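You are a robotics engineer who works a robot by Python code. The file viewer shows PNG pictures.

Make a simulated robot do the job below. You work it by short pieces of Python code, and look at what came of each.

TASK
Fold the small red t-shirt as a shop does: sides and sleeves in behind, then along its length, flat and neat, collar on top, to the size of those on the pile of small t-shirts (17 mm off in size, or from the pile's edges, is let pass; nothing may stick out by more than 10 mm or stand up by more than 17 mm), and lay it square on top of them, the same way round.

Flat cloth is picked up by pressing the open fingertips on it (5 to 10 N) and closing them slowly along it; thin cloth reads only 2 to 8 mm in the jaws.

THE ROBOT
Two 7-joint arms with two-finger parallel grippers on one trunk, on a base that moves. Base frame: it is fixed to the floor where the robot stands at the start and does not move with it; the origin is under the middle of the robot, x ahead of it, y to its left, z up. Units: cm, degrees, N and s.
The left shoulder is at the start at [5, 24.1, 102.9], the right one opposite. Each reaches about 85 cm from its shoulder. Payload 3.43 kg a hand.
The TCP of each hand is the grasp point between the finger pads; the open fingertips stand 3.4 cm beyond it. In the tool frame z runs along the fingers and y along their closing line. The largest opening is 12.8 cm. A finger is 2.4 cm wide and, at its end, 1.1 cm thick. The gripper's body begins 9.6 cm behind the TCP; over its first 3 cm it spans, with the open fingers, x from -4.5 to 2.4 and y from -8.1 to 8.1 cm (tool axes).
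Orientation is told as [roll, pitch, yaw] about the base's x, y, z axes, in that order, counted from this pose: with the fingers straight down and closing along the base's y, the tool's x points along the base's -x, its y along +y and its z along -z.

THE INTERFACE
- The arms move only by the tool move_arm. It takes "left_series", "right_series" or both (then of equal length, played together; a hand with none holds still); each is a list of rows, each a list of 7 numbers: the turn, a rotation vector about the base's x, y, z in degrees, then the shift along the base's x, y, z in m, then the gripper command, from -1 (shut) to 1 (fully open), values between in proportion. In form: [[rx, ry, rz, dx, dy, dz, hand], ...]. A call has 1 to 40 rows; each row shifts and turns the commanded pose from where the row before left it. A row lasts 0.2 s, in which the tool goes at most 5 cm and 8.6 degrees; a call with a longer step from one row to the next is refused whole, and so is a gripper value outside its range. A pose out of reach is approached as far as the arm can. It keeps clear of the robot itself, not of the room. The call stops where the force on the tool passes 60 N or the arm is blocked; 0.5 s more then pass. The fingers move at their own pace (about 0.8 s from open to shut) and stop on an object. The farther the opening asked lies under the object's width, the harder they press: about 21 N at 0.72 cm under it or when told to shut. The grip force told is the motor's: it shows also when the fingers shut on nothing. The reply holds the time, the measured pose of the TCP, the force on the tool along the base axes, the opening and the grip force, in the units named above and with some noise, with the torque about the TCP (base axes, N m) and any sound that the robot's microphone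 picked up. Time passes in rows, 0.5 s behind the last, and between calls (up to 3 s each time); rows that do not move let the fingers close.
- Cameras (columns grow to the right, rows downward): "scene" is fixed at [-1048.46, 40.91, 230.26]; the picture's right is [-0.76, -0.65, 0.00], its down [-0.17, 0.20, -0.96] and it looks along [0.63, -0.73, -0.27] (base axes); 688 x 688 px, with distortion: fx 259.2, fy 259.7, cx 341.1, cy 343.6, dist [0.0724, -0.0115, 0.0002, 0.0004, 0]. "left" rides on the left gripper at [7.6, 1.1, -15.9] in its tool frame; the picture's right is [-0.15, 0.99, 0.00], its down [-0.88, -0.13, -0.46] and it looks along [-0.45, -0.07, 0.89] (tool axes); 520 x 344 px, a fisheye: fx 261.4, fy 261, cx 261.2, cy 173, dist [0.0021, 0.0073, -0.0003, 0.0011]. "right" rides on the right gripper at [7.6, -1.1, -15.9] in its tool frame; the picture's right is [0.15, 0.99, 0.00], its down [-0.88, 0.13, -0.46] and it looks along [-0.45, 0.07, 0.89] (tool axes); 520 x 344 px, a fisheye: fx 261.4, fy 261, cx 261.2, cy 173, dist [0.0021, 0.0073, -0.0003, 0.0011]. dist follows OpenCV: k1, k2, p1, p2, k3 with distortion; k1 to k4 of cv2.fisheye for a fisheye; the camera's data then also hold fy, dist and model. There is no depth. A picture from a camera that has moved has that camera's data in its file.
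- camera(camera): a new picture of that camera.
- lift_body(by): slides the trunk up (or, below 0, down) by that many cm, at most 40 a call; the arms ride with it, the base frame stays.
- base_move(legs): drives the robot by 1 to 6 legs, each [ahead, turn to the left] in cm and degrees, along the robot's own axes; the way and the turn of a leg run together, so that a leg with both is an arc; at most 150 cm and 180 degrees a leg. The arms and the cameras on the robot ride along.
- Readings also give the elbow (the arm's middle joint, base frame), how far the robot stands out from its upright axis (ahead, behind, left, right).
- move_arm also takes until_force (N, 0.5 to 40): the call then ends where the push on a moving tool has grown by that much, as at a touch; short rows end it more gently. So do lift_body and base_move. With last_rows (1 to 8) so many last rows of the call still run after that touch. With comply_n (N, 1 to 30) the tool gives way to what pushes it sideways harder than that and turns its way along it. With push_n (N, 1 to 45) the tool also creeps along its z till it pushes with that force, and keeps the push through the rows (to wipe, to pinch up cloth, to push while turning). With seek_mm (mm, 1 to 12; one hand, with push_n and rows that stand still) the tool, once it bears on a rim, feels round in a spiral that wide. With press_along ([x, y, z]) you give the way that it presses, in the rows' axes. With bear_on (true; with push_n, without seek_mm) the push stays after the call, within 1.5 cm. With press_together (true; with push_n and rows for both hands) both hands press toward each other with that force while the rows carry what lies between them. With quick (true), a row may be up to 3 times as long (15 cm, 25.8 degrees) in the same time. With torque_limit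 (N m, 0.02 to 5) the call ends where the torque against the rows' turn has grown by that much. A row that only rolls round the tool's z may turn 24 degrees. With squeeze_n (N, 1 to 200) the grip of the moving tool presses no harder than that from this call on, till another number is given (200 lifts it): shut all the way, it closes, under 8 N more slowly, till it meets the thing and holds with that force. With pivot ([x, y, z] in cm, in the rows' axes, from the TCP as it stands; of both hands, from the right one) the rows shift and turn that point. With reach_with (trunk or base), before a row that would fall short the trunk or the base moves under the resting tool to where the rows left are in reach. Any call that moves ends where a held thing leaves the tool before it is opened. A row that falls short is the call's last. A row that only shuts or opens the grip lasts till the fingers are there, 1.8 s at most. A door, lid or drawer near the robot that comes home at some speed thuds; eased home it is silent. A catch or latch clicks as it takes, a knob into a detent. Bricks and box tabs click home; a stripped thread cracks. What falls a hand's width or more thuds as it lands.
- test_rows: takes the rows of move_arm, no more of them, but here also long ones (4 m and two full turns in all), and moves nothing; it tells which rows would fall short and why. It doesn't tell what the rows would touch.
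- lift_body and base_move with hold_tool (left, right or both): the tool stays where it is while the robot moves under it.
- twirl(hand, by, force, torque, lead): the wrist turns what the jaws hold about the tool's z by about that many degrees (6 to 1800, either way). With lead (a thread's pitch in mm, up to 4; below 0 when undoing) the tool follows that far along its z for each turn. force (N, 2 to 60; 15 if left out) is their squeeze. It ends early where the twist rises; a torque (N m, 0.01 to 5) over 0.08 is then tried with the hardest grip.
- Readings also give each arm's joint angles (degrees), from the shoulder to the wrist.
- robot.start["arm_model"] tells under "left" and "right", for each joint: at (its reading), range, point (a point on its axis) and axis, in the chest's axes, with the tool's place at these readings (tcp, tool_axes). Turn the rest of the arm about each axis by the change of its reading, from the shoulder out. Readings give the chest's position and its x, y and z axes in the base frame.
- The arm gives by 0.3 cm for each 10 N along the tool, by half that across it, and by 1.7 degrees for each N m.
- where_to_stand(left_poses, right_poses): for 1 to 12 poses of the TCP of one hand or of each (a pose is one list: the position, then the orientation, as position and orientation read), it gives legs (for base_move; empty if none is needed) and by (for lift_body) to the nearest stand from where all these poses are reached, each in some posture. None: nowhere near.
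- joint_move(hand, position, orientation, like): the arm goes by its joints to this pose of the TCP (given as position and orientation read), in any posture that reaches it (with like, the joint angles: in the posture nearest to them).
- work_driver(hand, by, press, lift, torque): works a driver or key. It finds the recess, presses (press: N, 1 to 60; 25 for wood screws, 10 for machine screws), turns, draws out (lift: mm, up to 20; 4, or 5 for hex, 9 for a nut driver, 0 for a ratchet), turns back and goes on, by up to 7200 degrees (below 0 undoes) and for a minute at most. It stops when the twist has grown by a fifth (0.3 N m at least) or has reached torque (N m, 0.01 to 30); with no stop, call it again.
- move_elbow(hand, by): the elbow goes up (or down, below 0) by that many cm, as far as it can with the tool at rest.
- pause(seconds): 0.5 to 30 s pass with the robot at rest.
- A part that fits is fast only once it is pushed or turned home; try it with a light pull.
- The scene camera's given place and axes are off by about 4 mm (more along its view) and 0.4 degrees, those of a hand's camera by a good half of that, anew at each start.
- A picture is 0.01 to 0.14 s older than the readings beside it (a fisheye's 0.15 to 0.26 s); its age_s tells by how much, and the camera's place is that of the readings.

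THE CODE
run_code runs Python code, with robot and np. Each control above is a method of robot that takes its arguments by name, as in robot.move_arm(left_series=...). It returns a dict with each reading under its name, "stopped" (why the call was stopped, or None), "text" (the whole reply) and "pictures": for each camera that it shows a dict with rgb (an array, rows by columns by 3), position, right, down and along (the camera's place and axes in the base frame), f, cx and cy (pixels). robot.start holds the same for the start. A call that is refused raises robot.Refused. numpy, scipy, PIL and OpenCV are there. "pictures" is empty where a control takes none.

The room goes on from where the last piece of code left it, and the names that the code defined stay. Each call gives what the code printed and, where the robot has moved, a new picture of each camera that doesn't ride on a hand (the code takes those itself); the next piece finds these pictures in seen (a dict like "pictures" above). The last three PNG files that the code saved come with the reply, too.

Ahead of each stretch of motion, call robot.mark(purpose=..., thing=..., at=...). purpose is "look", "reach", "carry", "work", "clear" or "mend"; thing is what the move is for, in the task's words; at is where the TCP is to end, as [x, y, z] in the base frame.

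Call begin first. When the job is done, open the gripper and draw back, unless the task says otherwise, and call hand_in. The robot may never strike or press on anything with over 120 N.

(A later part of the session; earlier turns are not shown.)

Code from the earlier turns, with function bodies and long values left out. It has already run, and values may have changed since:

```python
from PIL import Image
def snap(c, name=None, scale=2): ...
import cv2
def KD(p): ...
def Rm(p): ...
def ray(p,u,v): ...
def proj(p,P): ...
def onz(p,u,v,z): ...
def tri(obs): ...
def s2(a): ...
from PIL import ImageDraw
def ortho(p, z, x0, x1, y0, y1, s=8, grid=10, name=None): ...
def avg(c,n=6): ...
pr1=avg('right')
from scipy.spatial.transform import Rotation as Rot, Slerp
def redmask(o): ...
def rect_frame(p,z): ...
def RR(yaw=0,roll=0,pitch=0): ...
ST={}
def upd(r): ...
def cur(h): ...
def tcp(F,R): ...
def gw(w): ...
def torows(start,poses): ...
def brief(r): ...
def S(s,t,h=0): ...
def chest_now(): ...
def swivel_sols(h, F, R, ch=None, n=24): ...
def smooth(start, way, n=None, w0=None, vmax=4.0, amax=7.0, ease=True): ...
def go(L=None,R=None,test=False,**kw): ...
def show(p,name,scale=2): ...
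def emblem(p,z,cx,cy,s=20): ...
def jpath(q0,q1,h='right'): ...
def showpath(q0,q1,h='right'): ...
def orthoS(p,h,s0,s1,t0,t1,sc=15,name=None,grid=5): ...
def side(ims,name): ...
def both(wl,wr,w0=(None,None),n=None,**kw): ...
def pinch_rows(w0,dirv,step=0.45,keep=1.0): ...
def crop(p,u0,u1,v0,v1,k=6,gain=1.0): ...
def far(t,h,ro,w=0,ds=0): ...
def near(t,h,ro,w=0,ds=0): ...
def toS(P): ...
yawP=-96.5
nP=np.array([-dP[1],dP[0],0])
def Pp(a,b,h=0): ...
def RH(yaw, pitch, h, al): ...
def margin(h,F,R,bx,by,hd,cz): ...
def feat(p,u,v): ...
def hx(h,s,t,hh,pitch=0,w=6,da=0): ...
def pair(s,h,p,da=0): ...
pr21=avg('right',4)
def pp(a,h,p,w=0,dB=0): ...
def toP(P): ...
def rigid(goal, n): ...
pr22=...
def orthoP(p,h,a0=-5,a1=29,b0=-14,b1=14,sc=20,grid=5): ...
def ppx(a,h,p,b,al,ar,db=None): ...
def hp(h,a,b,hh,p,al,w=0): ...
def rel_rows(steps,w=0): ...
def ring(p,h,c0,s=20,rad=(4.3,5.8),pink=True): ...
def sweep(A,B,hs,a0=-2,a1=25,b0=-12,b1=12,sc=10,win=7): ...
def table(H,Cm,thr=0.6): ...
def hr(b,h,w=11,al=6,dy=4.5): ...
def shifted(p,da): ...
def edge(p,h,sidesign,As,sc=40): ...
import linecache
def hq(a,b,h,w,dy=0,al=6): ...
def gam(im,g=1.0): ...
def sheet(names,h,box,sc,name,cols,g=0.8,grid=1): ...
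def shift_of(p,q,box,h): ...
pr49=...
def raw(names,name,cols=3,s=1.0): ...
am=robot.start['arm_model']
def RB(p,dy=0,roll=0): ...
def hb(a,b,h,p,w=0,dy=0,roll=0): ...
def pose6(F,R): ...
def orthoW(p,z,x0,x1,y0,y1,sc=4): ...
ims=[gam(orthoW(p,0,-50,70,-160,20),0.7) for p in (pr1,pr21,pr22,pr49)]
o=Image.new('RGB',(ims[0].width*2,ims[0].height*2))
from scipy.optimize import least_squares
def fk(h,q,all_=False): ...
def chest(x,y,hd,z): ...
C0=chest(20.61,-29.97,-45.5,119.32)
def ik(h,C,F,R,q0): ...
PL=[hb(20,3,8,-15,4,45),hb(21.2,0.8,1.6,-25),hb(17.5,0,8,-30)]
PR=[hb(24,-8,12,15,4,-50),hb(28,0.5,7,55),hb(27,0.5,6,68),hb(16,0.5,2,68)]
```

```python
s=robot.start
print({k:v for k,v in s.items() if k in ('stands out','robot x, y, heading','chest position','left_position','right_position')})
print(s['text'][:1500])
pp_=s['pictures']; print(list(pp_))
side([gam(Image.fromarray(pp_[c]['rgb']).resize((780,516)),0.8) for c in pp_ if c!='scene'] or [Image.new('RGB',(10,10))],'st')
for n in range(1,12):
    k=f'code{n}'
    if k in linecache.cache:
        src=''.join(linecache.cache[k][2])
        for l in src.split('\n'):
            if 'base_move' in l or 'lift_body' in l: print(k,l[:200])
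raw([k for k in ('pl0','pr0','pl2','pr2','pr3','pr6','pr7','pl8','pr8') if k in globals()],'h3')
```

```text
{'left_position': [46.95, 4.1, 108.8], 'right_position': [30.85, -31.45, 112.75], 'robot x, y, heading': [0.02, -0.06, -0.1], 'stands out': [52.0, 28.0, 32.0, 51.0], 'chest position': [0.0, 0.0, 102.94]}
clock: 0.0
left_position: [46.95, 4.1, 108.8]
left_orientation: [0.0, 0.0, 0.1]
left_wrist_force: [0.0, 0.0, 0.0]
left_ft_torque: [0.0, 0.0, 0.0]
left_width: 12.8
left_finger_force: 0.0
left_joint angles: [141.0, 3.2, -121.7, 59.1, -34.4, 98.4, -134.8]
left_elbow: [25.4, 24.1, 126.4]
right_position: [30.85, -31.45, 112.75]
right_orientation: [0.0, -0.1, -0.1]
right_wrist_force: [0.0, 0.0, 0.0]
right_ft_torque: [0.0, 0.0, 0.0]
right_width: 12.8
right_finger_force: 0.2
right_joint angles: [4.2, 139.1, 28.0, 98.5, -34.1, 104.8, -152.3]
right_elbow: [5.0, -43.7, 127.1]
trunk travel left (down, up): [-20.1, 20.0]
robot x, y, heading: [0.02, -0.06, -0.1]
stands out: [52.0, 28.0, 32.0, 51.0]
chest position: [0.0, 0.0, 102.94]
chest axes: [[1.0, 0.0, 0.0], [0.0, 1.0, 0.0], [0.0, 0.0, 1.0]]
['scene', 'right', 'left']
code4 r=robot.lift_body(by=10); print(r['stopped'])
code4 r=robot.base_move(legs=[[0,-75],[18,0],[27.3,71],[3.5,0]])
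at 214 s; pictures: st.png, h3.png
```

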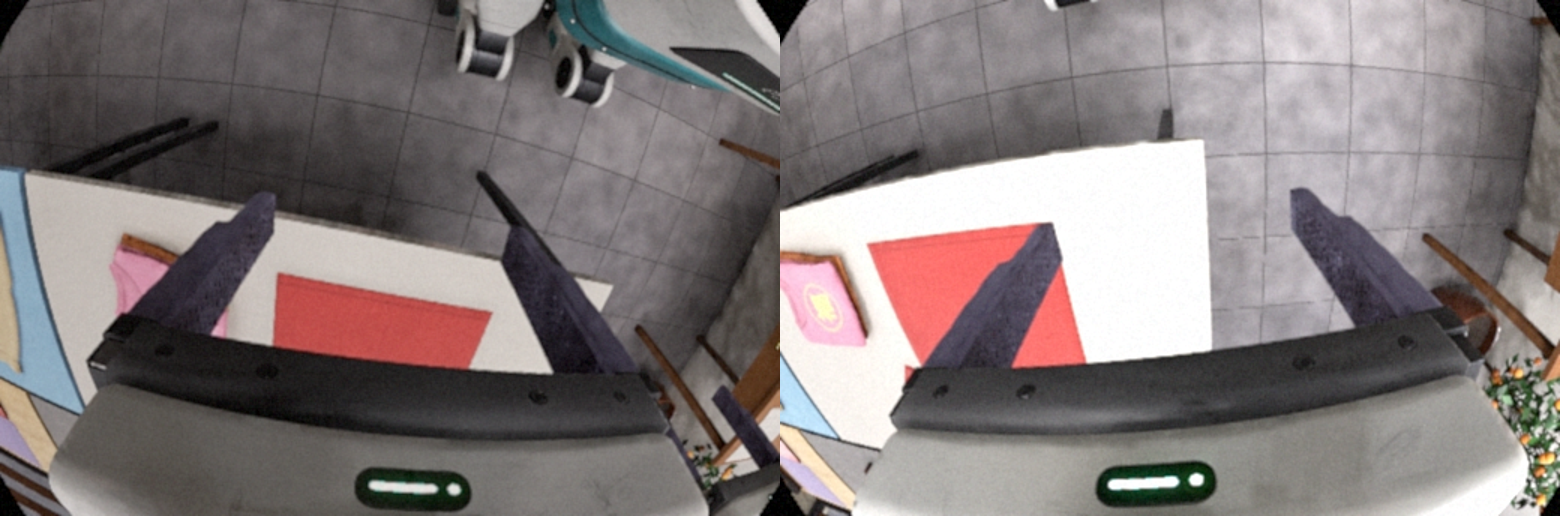

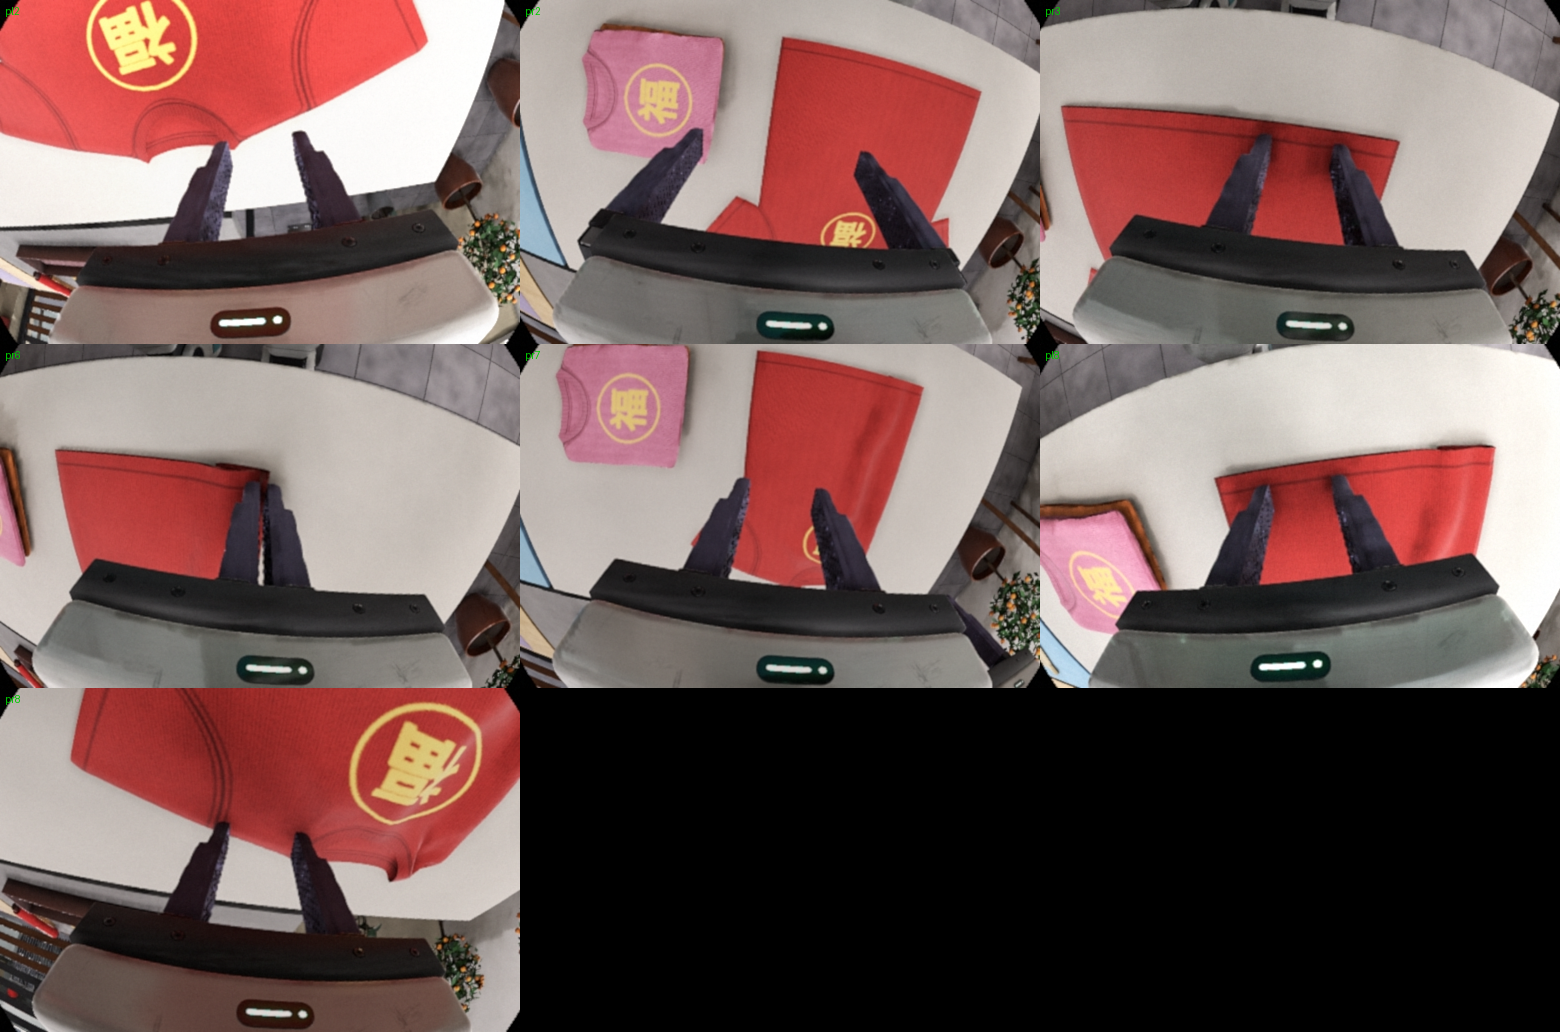

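```python
ps=s['pictures']['right']
ims=[gam(orthoW(ps,z,-20,50,-40,40,sc=7),0.8) for z in (80,62)]
side(ims,'body')
PL=[hb(20,3,8,-15,4,45),hb(21.2,0.8,1.6,-25),hb(17.5,0,8,-30),hb(3,0,3,-10),hb(12,10,20,-10,12,30)]; PR=[hb(24,-8,12,15,4,-50),hb(28,0.5,7,55),hb(29,0.5,6,68),hb(16,0.5,2,68)]
for (x,y,hd,z) in [(22,-50,-35,119),(22,-54,-35,119),(22,-54,-35,115),(22,-54,-42,115),(22,-54,-28,115),(22,-58,-35,119),(23,-52,-35,114),(20,-56,-35,114)]:
    C=chest(x,y,hd,z); out=[]
    for h,PP in (('left',PL),('right',PR)):
        q=np.array(ST[h+'_joint angles']); e=[];mg=[];Q=[]
        for F,R,_ in PP: q,er,m_=ik(h,C,F,R,q); e.append(er); mg.append(m_); Q.append(q)
        out.append(f"{h} err {max(e):.2f} margin {np.round(mg).astype(int).tolist()} q {Q[2].round().astype(int).tolist()}")
    print((x,y,hd,z),*out)
```

```text
(22, -50, -35, 119) left err 0.01 margin [36, 16, 16, 6, 22] q [105, 43, -116, 124, -102, 43, -156] right err 0.00 margin [23, 26, 20, 40] q [66, 21, -75, 39, -43, 95, -107]
(22, -54, -35, 119) left err 0.01 margin [28, 17, 13, 2, 21] q [106, 51, -118, 130, -103, 44, -159] right err 0.00 margin [22, 29, 25, 40] q [60, 23, -67, 52, -50, 90, -100]
(22, -54, -35, 115) left err 0.01 margin [28, 14, 10, 0, 20] q [108, 53, -110, 131, -95, 50, -162] right err 0.00 margin [23, 29, 26, 43] q [63, 26, -68, 58, -47, 89, -95]
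(22, -54, -42, 115) left err 0.02 margin [21, 17, 7, 1, 23] q [107, 65, -110, 137, -98, 54, -159] right err 0.00 margin [30, 26, 22, 32] q [69, 13, -74, 43, -45, 93, -100]
(22, -54, -28, 115) left err 0.51 margin [35, 9, 6, 0, 16] q [105, 44, -107, 124, -92, 49, -166] right err 0.00 margin [17, 32, 30, 47] q [57, 38, -62, 69, -48, 85, -92]
(22, -58, -35, 119) left err 0.42 margin [20, 16, 8, 0, 19] q [107, 61, -119, 136, -103, 45, -163] right err 0.00 margin [22, 33, 30, 38] q [56, 23, -62, 61, -55, 85, -94]
(23, -52, -35, 114) left err 0.01 margin [31, 16, 13, 5, 22] q [108, 49, -108, 129, -95, 51, -159] right err 0.00 margin [22, 27, 25, 44] q [66, 29, -70, 57, -44, 90, -96]
(20, -56, -35, 114) left err 1.69 margin [27, 8, 2, 0, 15] q [105, 60, -105, 130, -91, 54, -170] right err 0.00 margin [28, 29, 27, 38] q [64, 22, -66, 56, -49, 88, -92]
at 214 s; pictures: body.png
```

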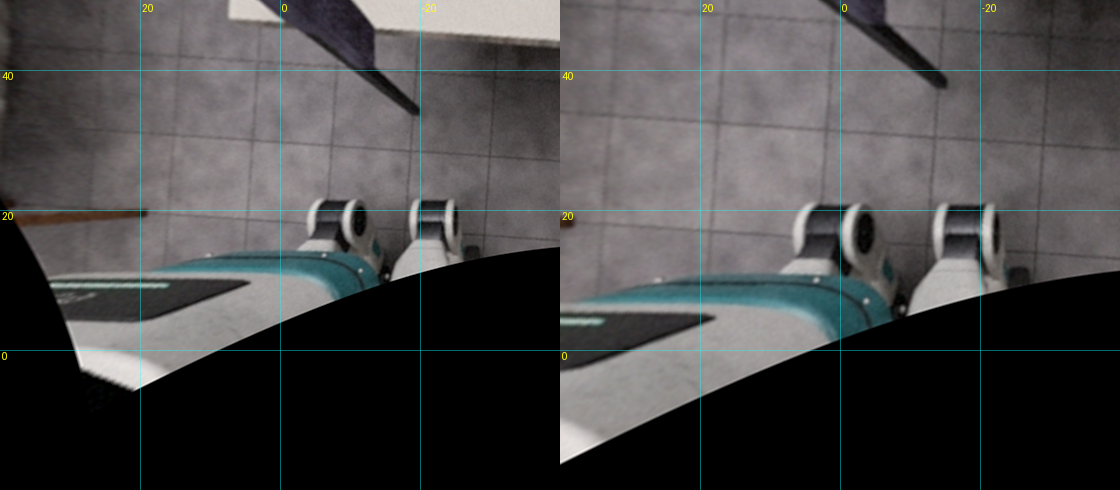

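```python
for (x,y,hd,z) in [(20.6,-30,-45.5,119.3),(21.5,-51,-36,119.3)]:
    C=chest(x,y,hd,z)
    for h,b in (('left',4.5),('left',0),('right',-4.5),('right',0)):
        for p in (-40,-25):
            q,e,m=ik(h,C,*hp(h,0.5,b,1.8,p,15)[:2],np.array(ST[h+'_joint angles'])); print((x,y),h,b,p,round(e,2),round(m),q.round().astype(int).tolist())
sheet(['pl25','pr25','pl48','pr48'],1.5,(-5,8,-11,11),30,'fold',2,g=0.9,grid=1)
```

```text
(20.6, -30) left 4.5 -40 0.0 44 [71, 61, -92, 100, -69, 41, -124]
(20.6, -30) left 4.5 -25 0.0 48 [80, 53, -95, 96, -76, 56, -109]
(20.6, -30) left 0 -40 0.0 35 [73, 62, -96, 109, -78, 36, -113]
(20.6, -30) left 0 -25 0.0 39 [80, 54, -96, 105, -82, 53, -99]
(20.6, -30) right -4.5 -40 0.02 0 [75, -23, -106, 79, -132, 107, 59]
(20.6, -30) right -4.5 -25 0.0 9 [82, -14, -103, 88, -121, 94, 62]
(20.6, -30) right 0 -40 1.16 0 [61, -23, -91, 70, -157, 110, 41]
(20.6, -30) right 0 -25 0.01 5 [78, -18, -99, 75, -126, 94, 53]
(21.5, -51) left 4.5 -40 0.0 23 [68, 82, -94, 111, -58, 48, -149]
(21.5, -51) left 4.5 -25 0.0 31 [79, 75, -98, 113, -73, 59, -125]
(21.5, -51) left 0 -40 0.0 24 [72, 86, -101, 120, -62, 43, -145]
(21.5, -51) left 0 -25 0.0 22 [79, 78, -100, 122, -78, 56, -118]
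(21.5, -51) right -4.5 -40 10.56 0 [59, -23, -98, 87, -145, 115, 66]
(21.5, -51) right -4.5 -25 5.74 0 [55, -23, -91, 89, -146, 115, 67]
(21.5, -51) right 0 -40 11.1 0 [53, -23, -93, 83, -157, 115, 56]
(21.5, -51) right 0 -25 6.75 0 [60, -23, -90, 83, -142, 109, 64]
at 214 s; pictures: fold.png
```

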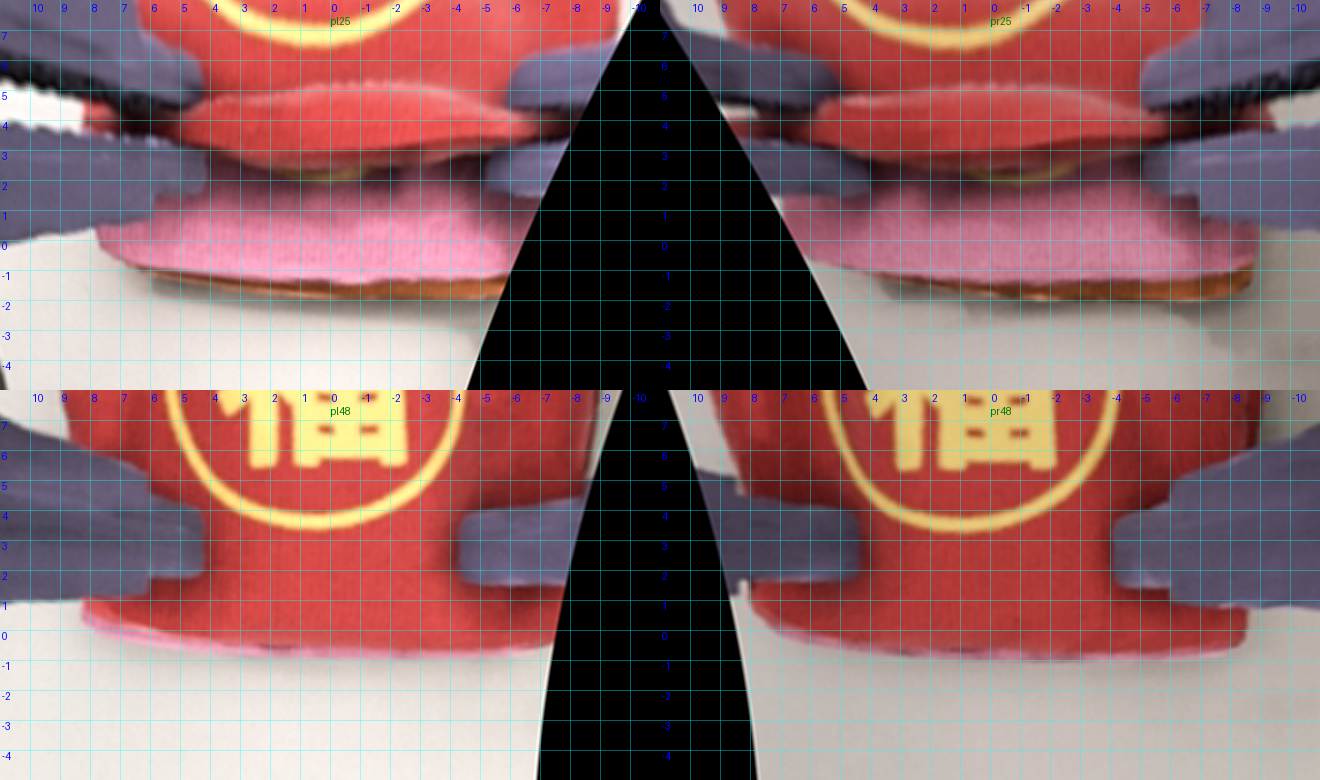

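```python
robot.mark(purpose="mend", thing="small red t-shirt", at=[56.0,-82.5,98.5])
r=upd(robot.base_move(legs=[[2,-49],[16,0],[4,58.5]])); brief(r); print(r['robot x, y, heading'],r['chest position'],r['stopped'])
pl50=avg('left',4); pr50=avg('right',4)
print(toP(pl50['position']),toP(pr50['position']))
side([orthoP(pl50,2),orthoP(pr50,2)],'o')
side([Image.fromarray(pl50['rgb']).resize((780,516),Image.LANCZOS),gam(Image.fromarray(pr50['rgb']).resize((780,516),Image.LANCZOS),0.7)],'raw50')
```

```text
stopped None t 220.3
left tip [ 75.24 -82.27  95.23] ori [-9.8, 11.9, 0.7] F [0.3, 0.7, -1.7] w 10.96 grip 0.1 j [93.9, 8.8, -96.0, 37.8, -68.6, 85.5, -113.6] el [66.3, -51.2, 121.2]
right tip [ 56.86 -82.99  95.24] ori [3.2, 16.2, -176.3] F [0.6, -0.3, 0.6] w 11.02 grip 0.1 j [85.2, 28.0, -81.1, 108.2, -104.7, 87.1, 39.5] el [26.2, -100.9, 117.2]
[21.86, -51.59, -36.7] [21.48, -51.43, 119.32] None
[23.24619821 12.5723613  31.98      ] [27.37583187  0.08960816 32.61      ]
at 220 s; pictures: scene, o.png, raw50.png
```

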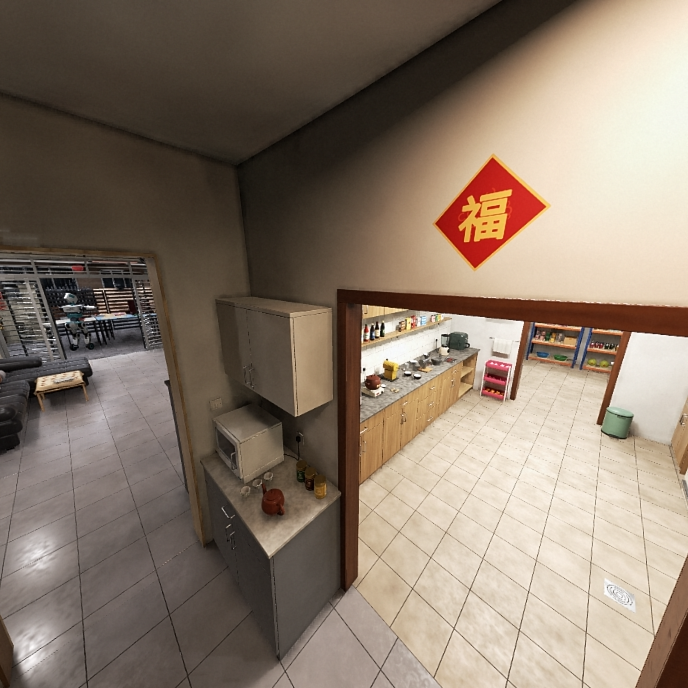

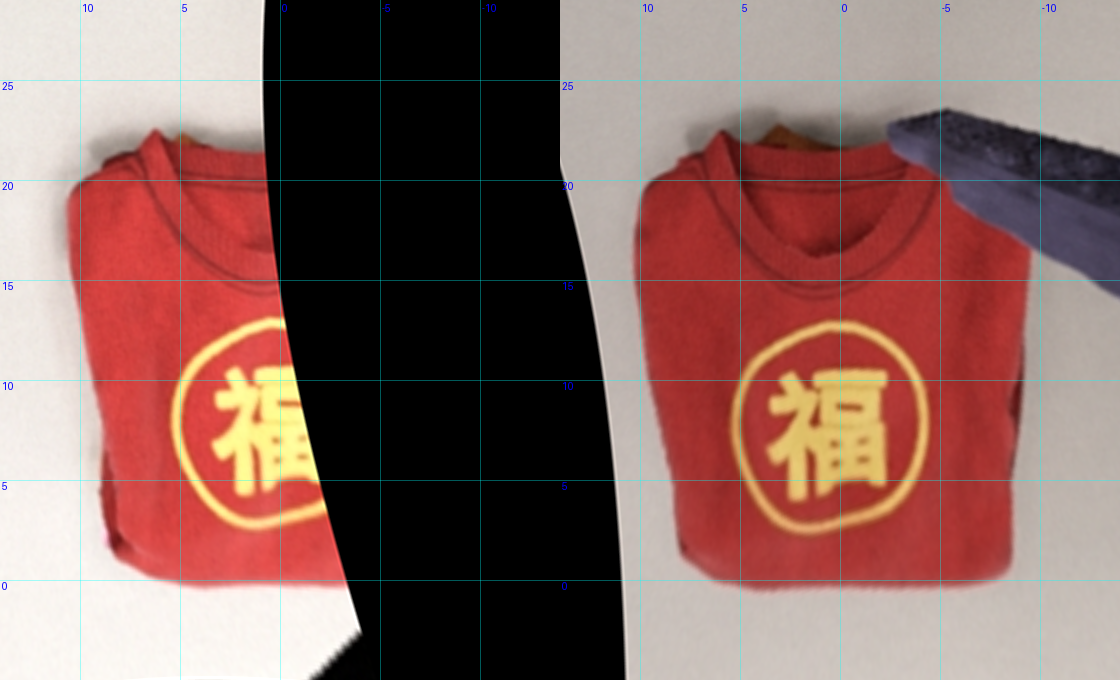

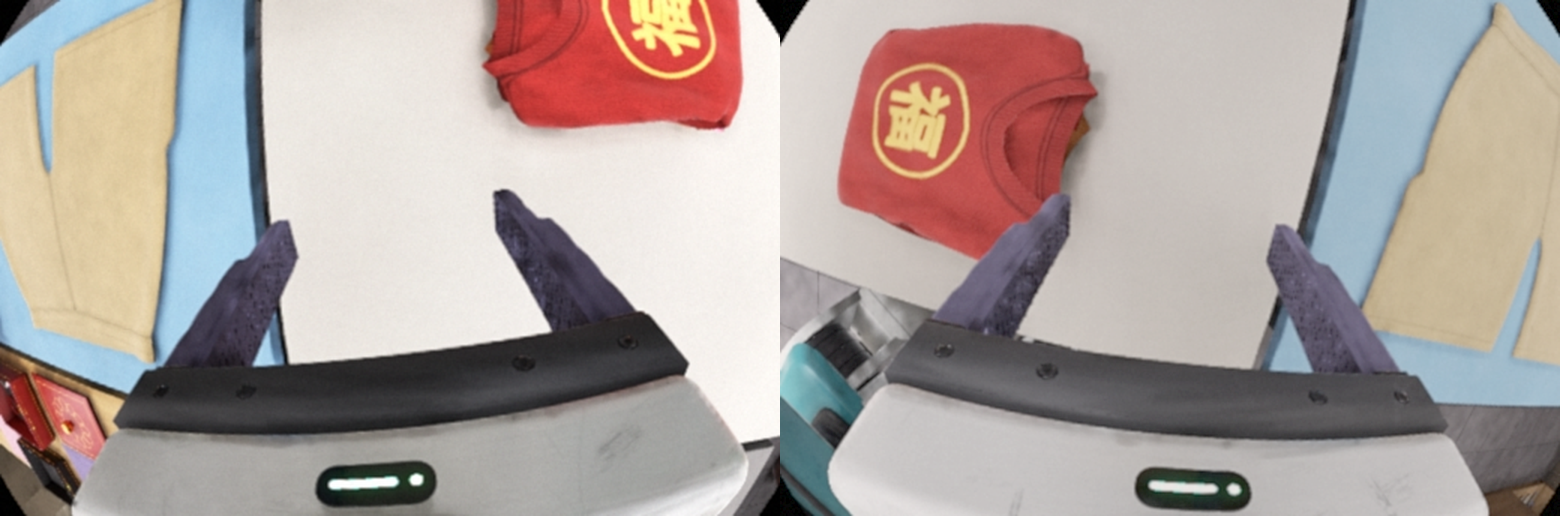

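```python
wl=[hb(23.5,8,10.5,-18,7,50),hb(21.2,0.9,6,-25,4.0)]
wr=[hb(31,-1,10,32,5,-38),hb(29.5,0.8,4.5,66,3)]
L,Rw=both(wl,wr,w0=(11,11),vmax=3.0,amax=7.5); print(len(L))
t=go(L+[hb(21.2,0.9,1.7,-25,4),hb(17.5,0,8,-30,0)],Rw+[Rw[-1],hb(16,0.5,2,68,9)],test=True)
if 'every row' in t:
    robot.mark(purpose="mend", thing="small red t-shirt", at=list(map(float,tcp(*L[-1][:2]))))
    go(L,Rw); print(toP(cur('left')[0]),toP(cur('right')[0]))
    pl51=avg('left',8); pr51=avg('right',8); print(toP(pl51['position']),toP(pr51['position']))
    side([Image.fromarray(pl51['rgb']).resize((780,516),Image.LANCZOS),gam(Image.fromarray(pr51['rgb']).resize((780,516),Image.LANCZOS),0.7)],'raw51')
```

```text
21
every row is in reach
stopped None t 225.1
left tip [ 60.17 -74.58  89.3 ] ori [0.1, -25.0, -96.6] F [-3.5, -1.2, -1.5] w 4.16 grip 0.1 j [96.5, 38.6, -108.2, 115.5, -100.4, 51.3, -159.7] el [70.8, -35.7, 121.5]
right tip [ 59.17 -82.76  87.83] ori [0.1, 66.3, -96.4] F [0.7, -0.5, 1.2] w 3.02 grip 0.1 j [63.4, 13.4, -63.9, 30.1, -56.4, 98.8, -108.6] el [30.2, -94.7, 106.4]
[21.21504062  0.87799627  5.99855822] [29.45417828  0.81245781  4.53337964]
[ 6.1432777   1.99828404 20.31      ] [44.03239894 -0.34762552 19.38      ]
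at 225 s; pictures: scene, raw51.png
```

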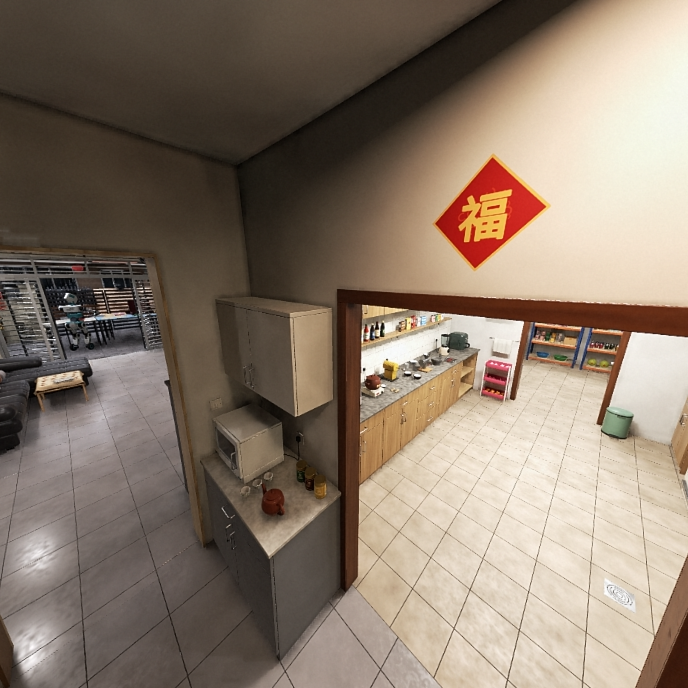

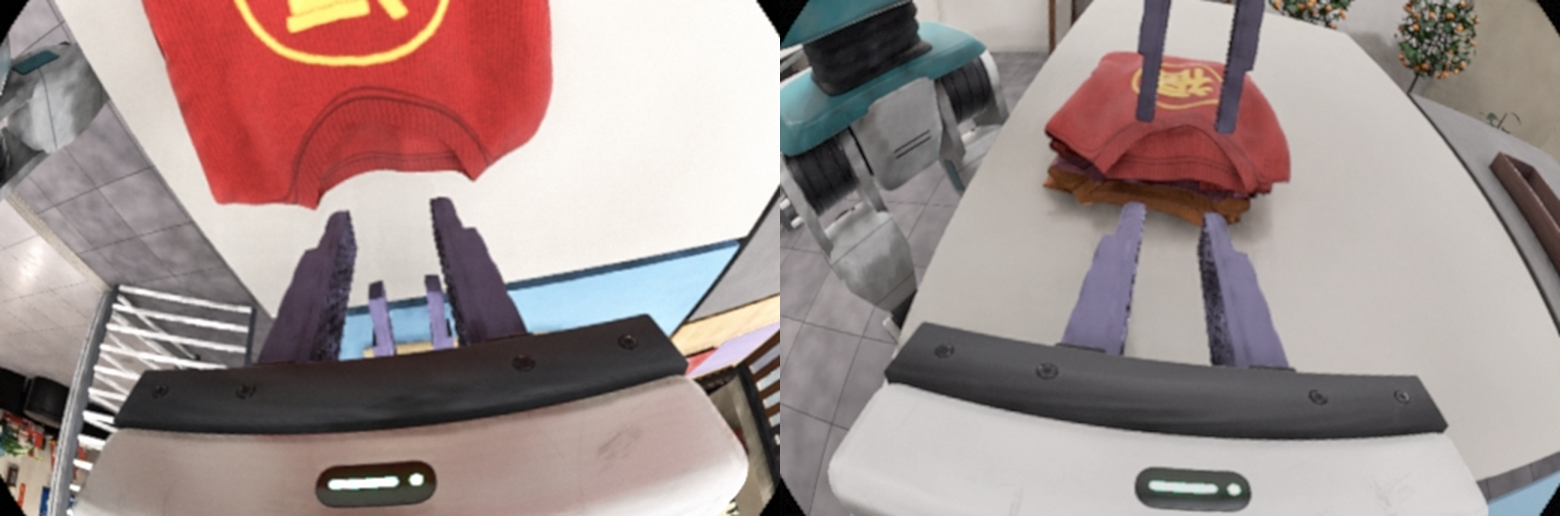

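```python
def front(p,a,b0=-13,b1=13,h0=-5,h1=11,sc=45,g=0.6,grid=1):
    # view on the upright plane a=const, as seen from the collar end (b grows to the right)
    Bs=b0+(np.arange(int((b1-b0)*sc))+.5)/sc; Hs=h1-(np.arange(int((h1-h0)*sc))+.5)/sc
    HH,BB=np.meshgrid(Hs,Bs,indexing='ij'); P=Pp(a,0,0)+BB[...,None]*nP+HH[...,None]*np.array([0,0,1.])
    uv=proj(p,P).astype(np.float32); im=gam(Image.fromarray(cv2.remap(p['rgb'],uv[...,0],uv[...,1],cv2.INTER_CUBIC)),g); d=ImageDraw.Draw(im,'RGBA')
    if grid:
        for x in np.arange(np.ceil(b0),b1,grid): d.line([((x-b0)*sc,0),((x-b0)*sc,im.height)],fill=(0,255,255,40)); d.text(((x-b0)*sc+2,2),f'{x:g}',fill=(0,0,255,255))
        for y in np.arange(np.ceil(h0),h1,grid): d.line([(0,(h1-y)*sc),(im.width,(h1-y)*sc)],fill=(0,255,255,40)); d.text((2,(h1-y)*sc),f'{y:g}',fill=(0,0,255,255))
    return im
pr51=avg('right',16)
front(pr51,21,h1=8).save('f51.png')
side([gam(orthoP(p,1.4,12,25,-11,12,sc=22,grid=1),0.8) for p in (pl51,pr50,pr51)],'o51')
```

```text
at 225 s; pictures: f51.png, o51.png
```

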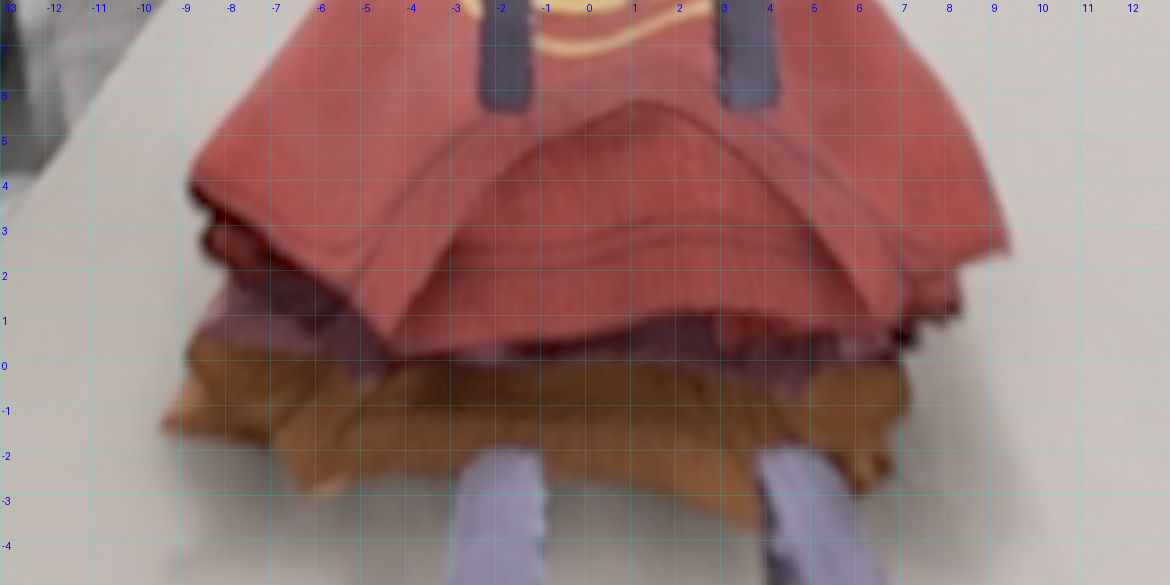

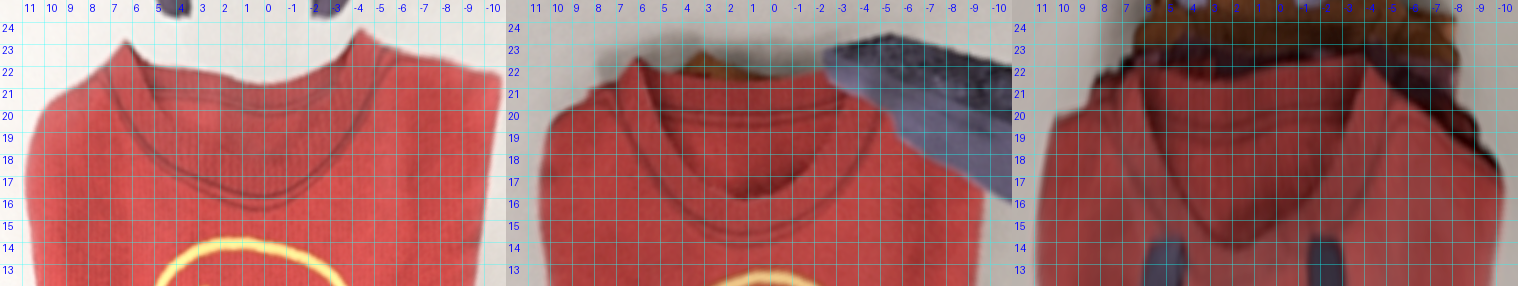

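```python
L=smooth(cur('left'),[hb(20.9,0.4,3.4,-25,3.5),hb(20.8,0.35,1.95,-25,3.5)],w0=4.1,vmax=1.3)
robot.mark(purpose="mend", thing="small red t-shirt", at=list(map(float,tcp(*L[-1][:2]))))
go(L,None)
z=[[0,0,0,0,0,0,gw(3.5)]]
r=upd(robot.move_arm(left_series=z*6,push_n=4,press_along=[0,0,-1])); brief(r); print(toP(cur('left')[0]))
pl52=avg('left',3); pr52=avg('right',5)
front(pr52,20.5,h1=8).save('f52.png')
side([gam(orthoP(p,1.4,12,25,-11,12,sc=26,grid=1),0.8) for p in (pl52,pr52)],'o52')
```

```text
stopped None t 226.8
left tip [ 59.69 -74.12  85.24] ori [0.1, -25.0, -96.6] F [-1.9, -2.1, -0.5] w 3.46 grip 0.1 j [92.5, 37.7, -111.7, 114.9, -107.1, 47.4, -156.8] el [70.9, -36.2, 119.7]
right tip [ 59.17 -82.78  87.82] ori [-0.1, 66.2, -96.6] F [0.5, -0.7, 1.1] w 3.02 grip 0.1 j [63.4, 13.4, -63.9, 30.0, -56.5, 98.8, -108.6] el [30.2, -94.7, 106.5]
stopped None t 228.2
left tip [ 59.71 -74.14  85.01] ori [0.3, -25.1, -96.7] F [-1.2, -0.4, 4.5] w 3.46 grip 0.2 j [92.2, 37.6, -111.8, 114.8, -107.8, 47.2, -156.6] el [70.9, -36.3, 119.6]
right tip [ 59.15 -82.75  87.84] ori [0.0, 66.2, -96.5] F [0.8, -0.6, 1.1] w 3.02 grip 0.1 j [63.4, 13.4, -63.9, 30.0, -56.5, 98.8, -108.6] el [30.2, -94.7, 106.5]
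[20.83647807  0.37054959  1.71110829]
at 228 s; pictures: scene, f52.png, o52.png
```

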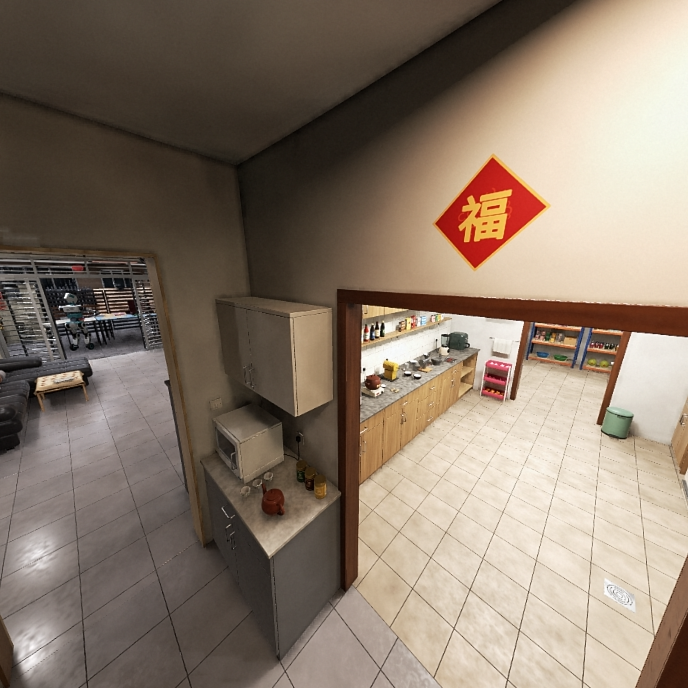

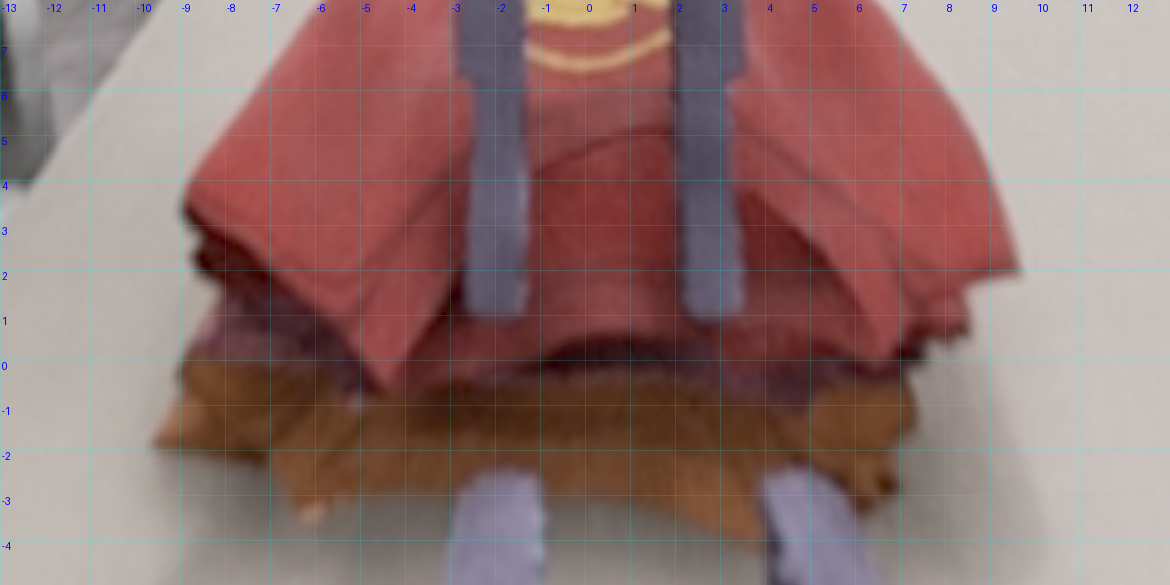

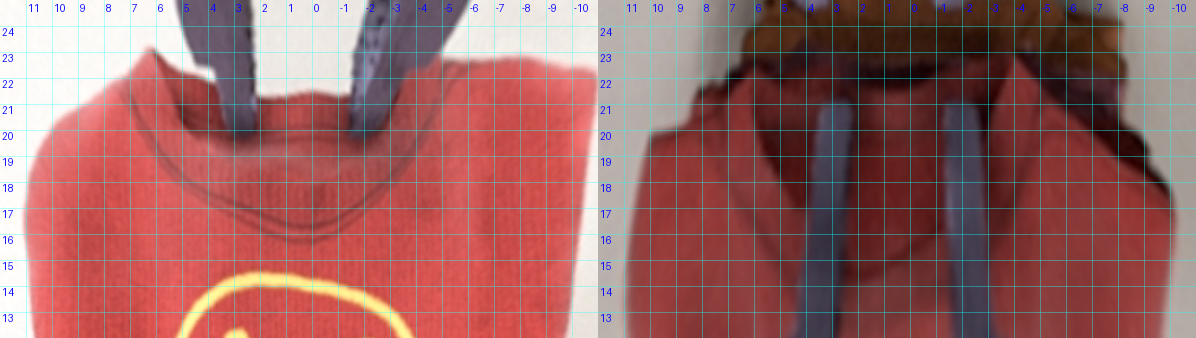

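```python
rows=[[0,0,0,0,0,0,gw(w)] for w in (3.1,2.7,2.3,1.9,1.5)]+[[0,0,0,0,0,0,-1]]*4
r=upd(robot.move_arm(left_series=rows,push_n=3.5,press_along=[0,0,-1])); brief(r); print(toP(cur('left')[0]))
pr53=avg('right',3)
if r['left_width']>0.08:
    L=smooth(cur('left'),[hb(20.6,0.35,3.0,-26,0),hb(20.1,0.3,4.6,-28,0)],w0=0,vmax=1.0)
    go(L,None); print(toP(cur('left')[0]))
pl54=avg('left',3); pr54=avg('right',6)
a=front(pr53,20.5,h1=6,h0=-3); b=front(pr54,20.5,h1=10,h0=-3); o=Image.new('RGB',(a.width,a.height+b.height)); o.paste(a,(0,0)); o.paste(b,(0,a.height)); o.save('f54.png')
```

```text
stopped None t 236.0
left tip [ 59.71 -74.19  84.96] ori [-0.2, -25.3, -96.4] F [-0.4, -3.1, 3.5] w 0.57 grip 3.2 j [92.0, 37.8, -111.7, 114.6, -107.5, 46.9, -156.9] el [70.9, -36.2, 119.5]
right tip [ 59.15 -82.77  87.84] ori [0.0, 66.2, -96.5] F [0.7, -0.6, 1.0] w 3.02 grip 0.0 j [63.4, 13.4, -63.9, 30.0, -56.5, 98.8, -108.6] el [30.2, -94.7, 106.5]
[20.88467164  0.37284919  1.65613806]
stopped None t 238.3
left tip [ 59.72 -73.31  87.62] ori [0.0, -27.9, -96.5] F [-0.9, -2.4, -2.9] w 0.35 grip 20.8 j [94.1, 42.3, -110.4, 119.2, -107.1, 46.9, -157.1] el [70.9, -33.7, 120.4]
right tip [ 59.18 -82.78  87.82] ori [-0.1, 66.2, -96.6] F [0.8, -0.6, 1.0] w 3.02 grip 0.0 j [63.4, 13.4, -63.9, 30.0, -56.4, 98.8, -108.5] el [30.2, -94.7, 106.5]
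[20.00689927  0.28658557  4.31519686]
at 238 s; pictures: scene, f54.png
```

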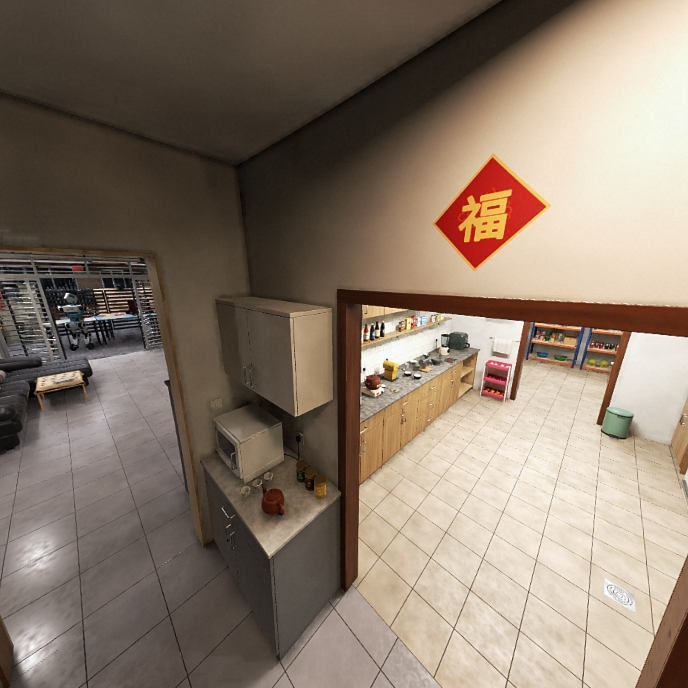

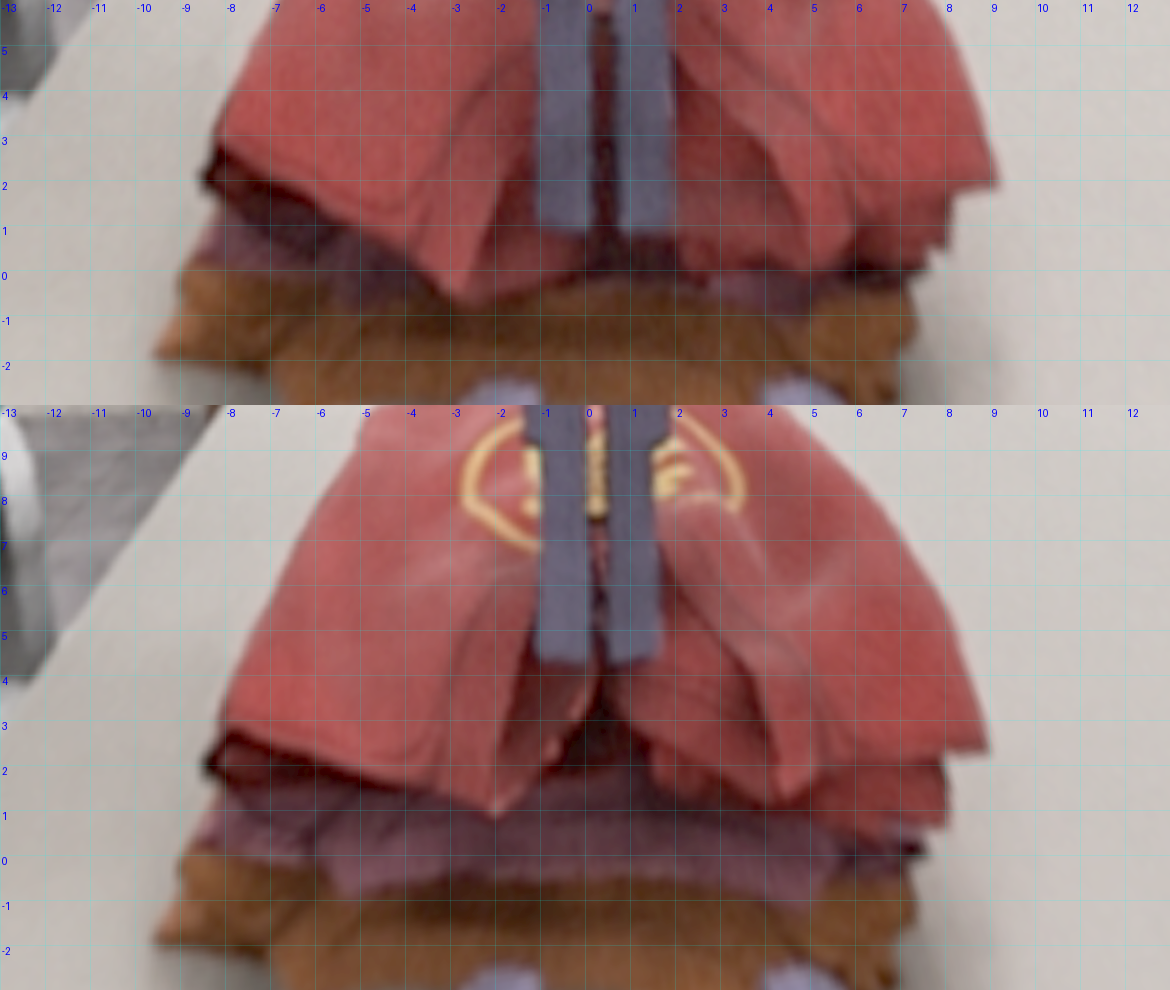

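```python
pr54=avg('right',10)
a=front(pr54,20,b0=-10,b1=10,h1=7,h0=-1,sc=70,g=0.4,grid=0); a.save('f54b.png')
Image.fromarray(pl54['rgb']).crop((110,0,410,190)).resize((1200,760),Image.LANCZOS).save('l54.png')
print(ST['left_width'])
```

```text
0.35
at 238 s; pictures: f54b.png, l54.png
```

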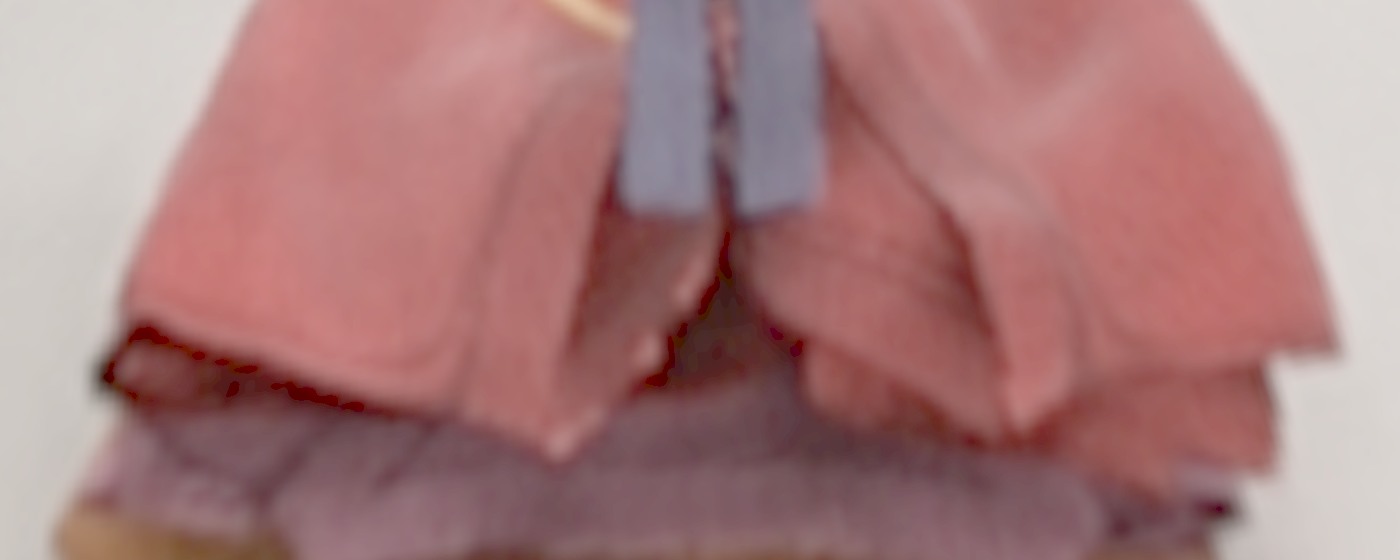

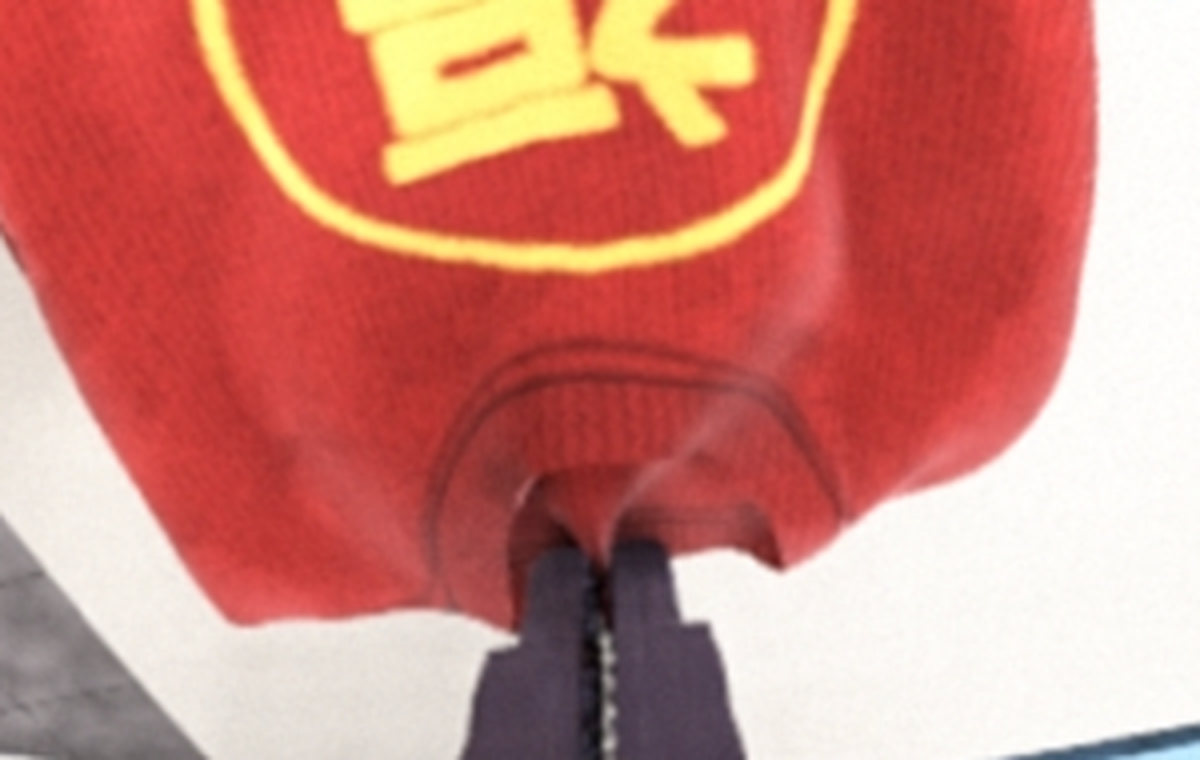

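```python
L=smooth(cur('left'),[hb(19.0,0.25,6.2,-31,0),hb(17.8,0.2,7.8,-35,0)],w0=0,vmax=1.0)
t=go(L,None,test=True)
if 'every row' in t:
    robot.mark(purpose="mend", thing="small red t-shirt", at=list(map(float,tcp(*L[-1][:2]))))
    go(L,None); print(toP(cur('left')[0]))
    pl55=avg('left',3); pr55=avg('right',10)
    front(pr55,19,b0=-11,b1=11,h1=10,h0=-1,sc=60,g=0.42,grid=1).save('f55.png')
    Image.fromarray(pl55['rgb']).crop((60,0,460,230)).resize((1000,575),Image.LANCZOS).save('l55.png')
```

```text
every row is in reach
stopped None t 240.1
left tip [ 59.84 -71.07  91.06] ori [0.1, -34.9, -96.5] F [-1.6, -2.5, -3.7] w 0.35 grip 21.2 j [95.3, 53.3, -109.1, 127.4, -108.8, 42.9, -159.2] el [70.0, -27.8, 120.5]
right tip [ 59.18 -82.76  87.83] ori [-0.1, 66.2, -96.6] F [0.6, -0.7, 1.2] w 3.02 grip 0.1 j [63.4, 13.4, -63.9, 30.0, -56.4, 98.8, -108.6] el [30.2, -94.7, 106.5]
[17.77089932  0.14835914  7.76148787]
at 242 s; pictures: scene, f55.png, l55.png
```

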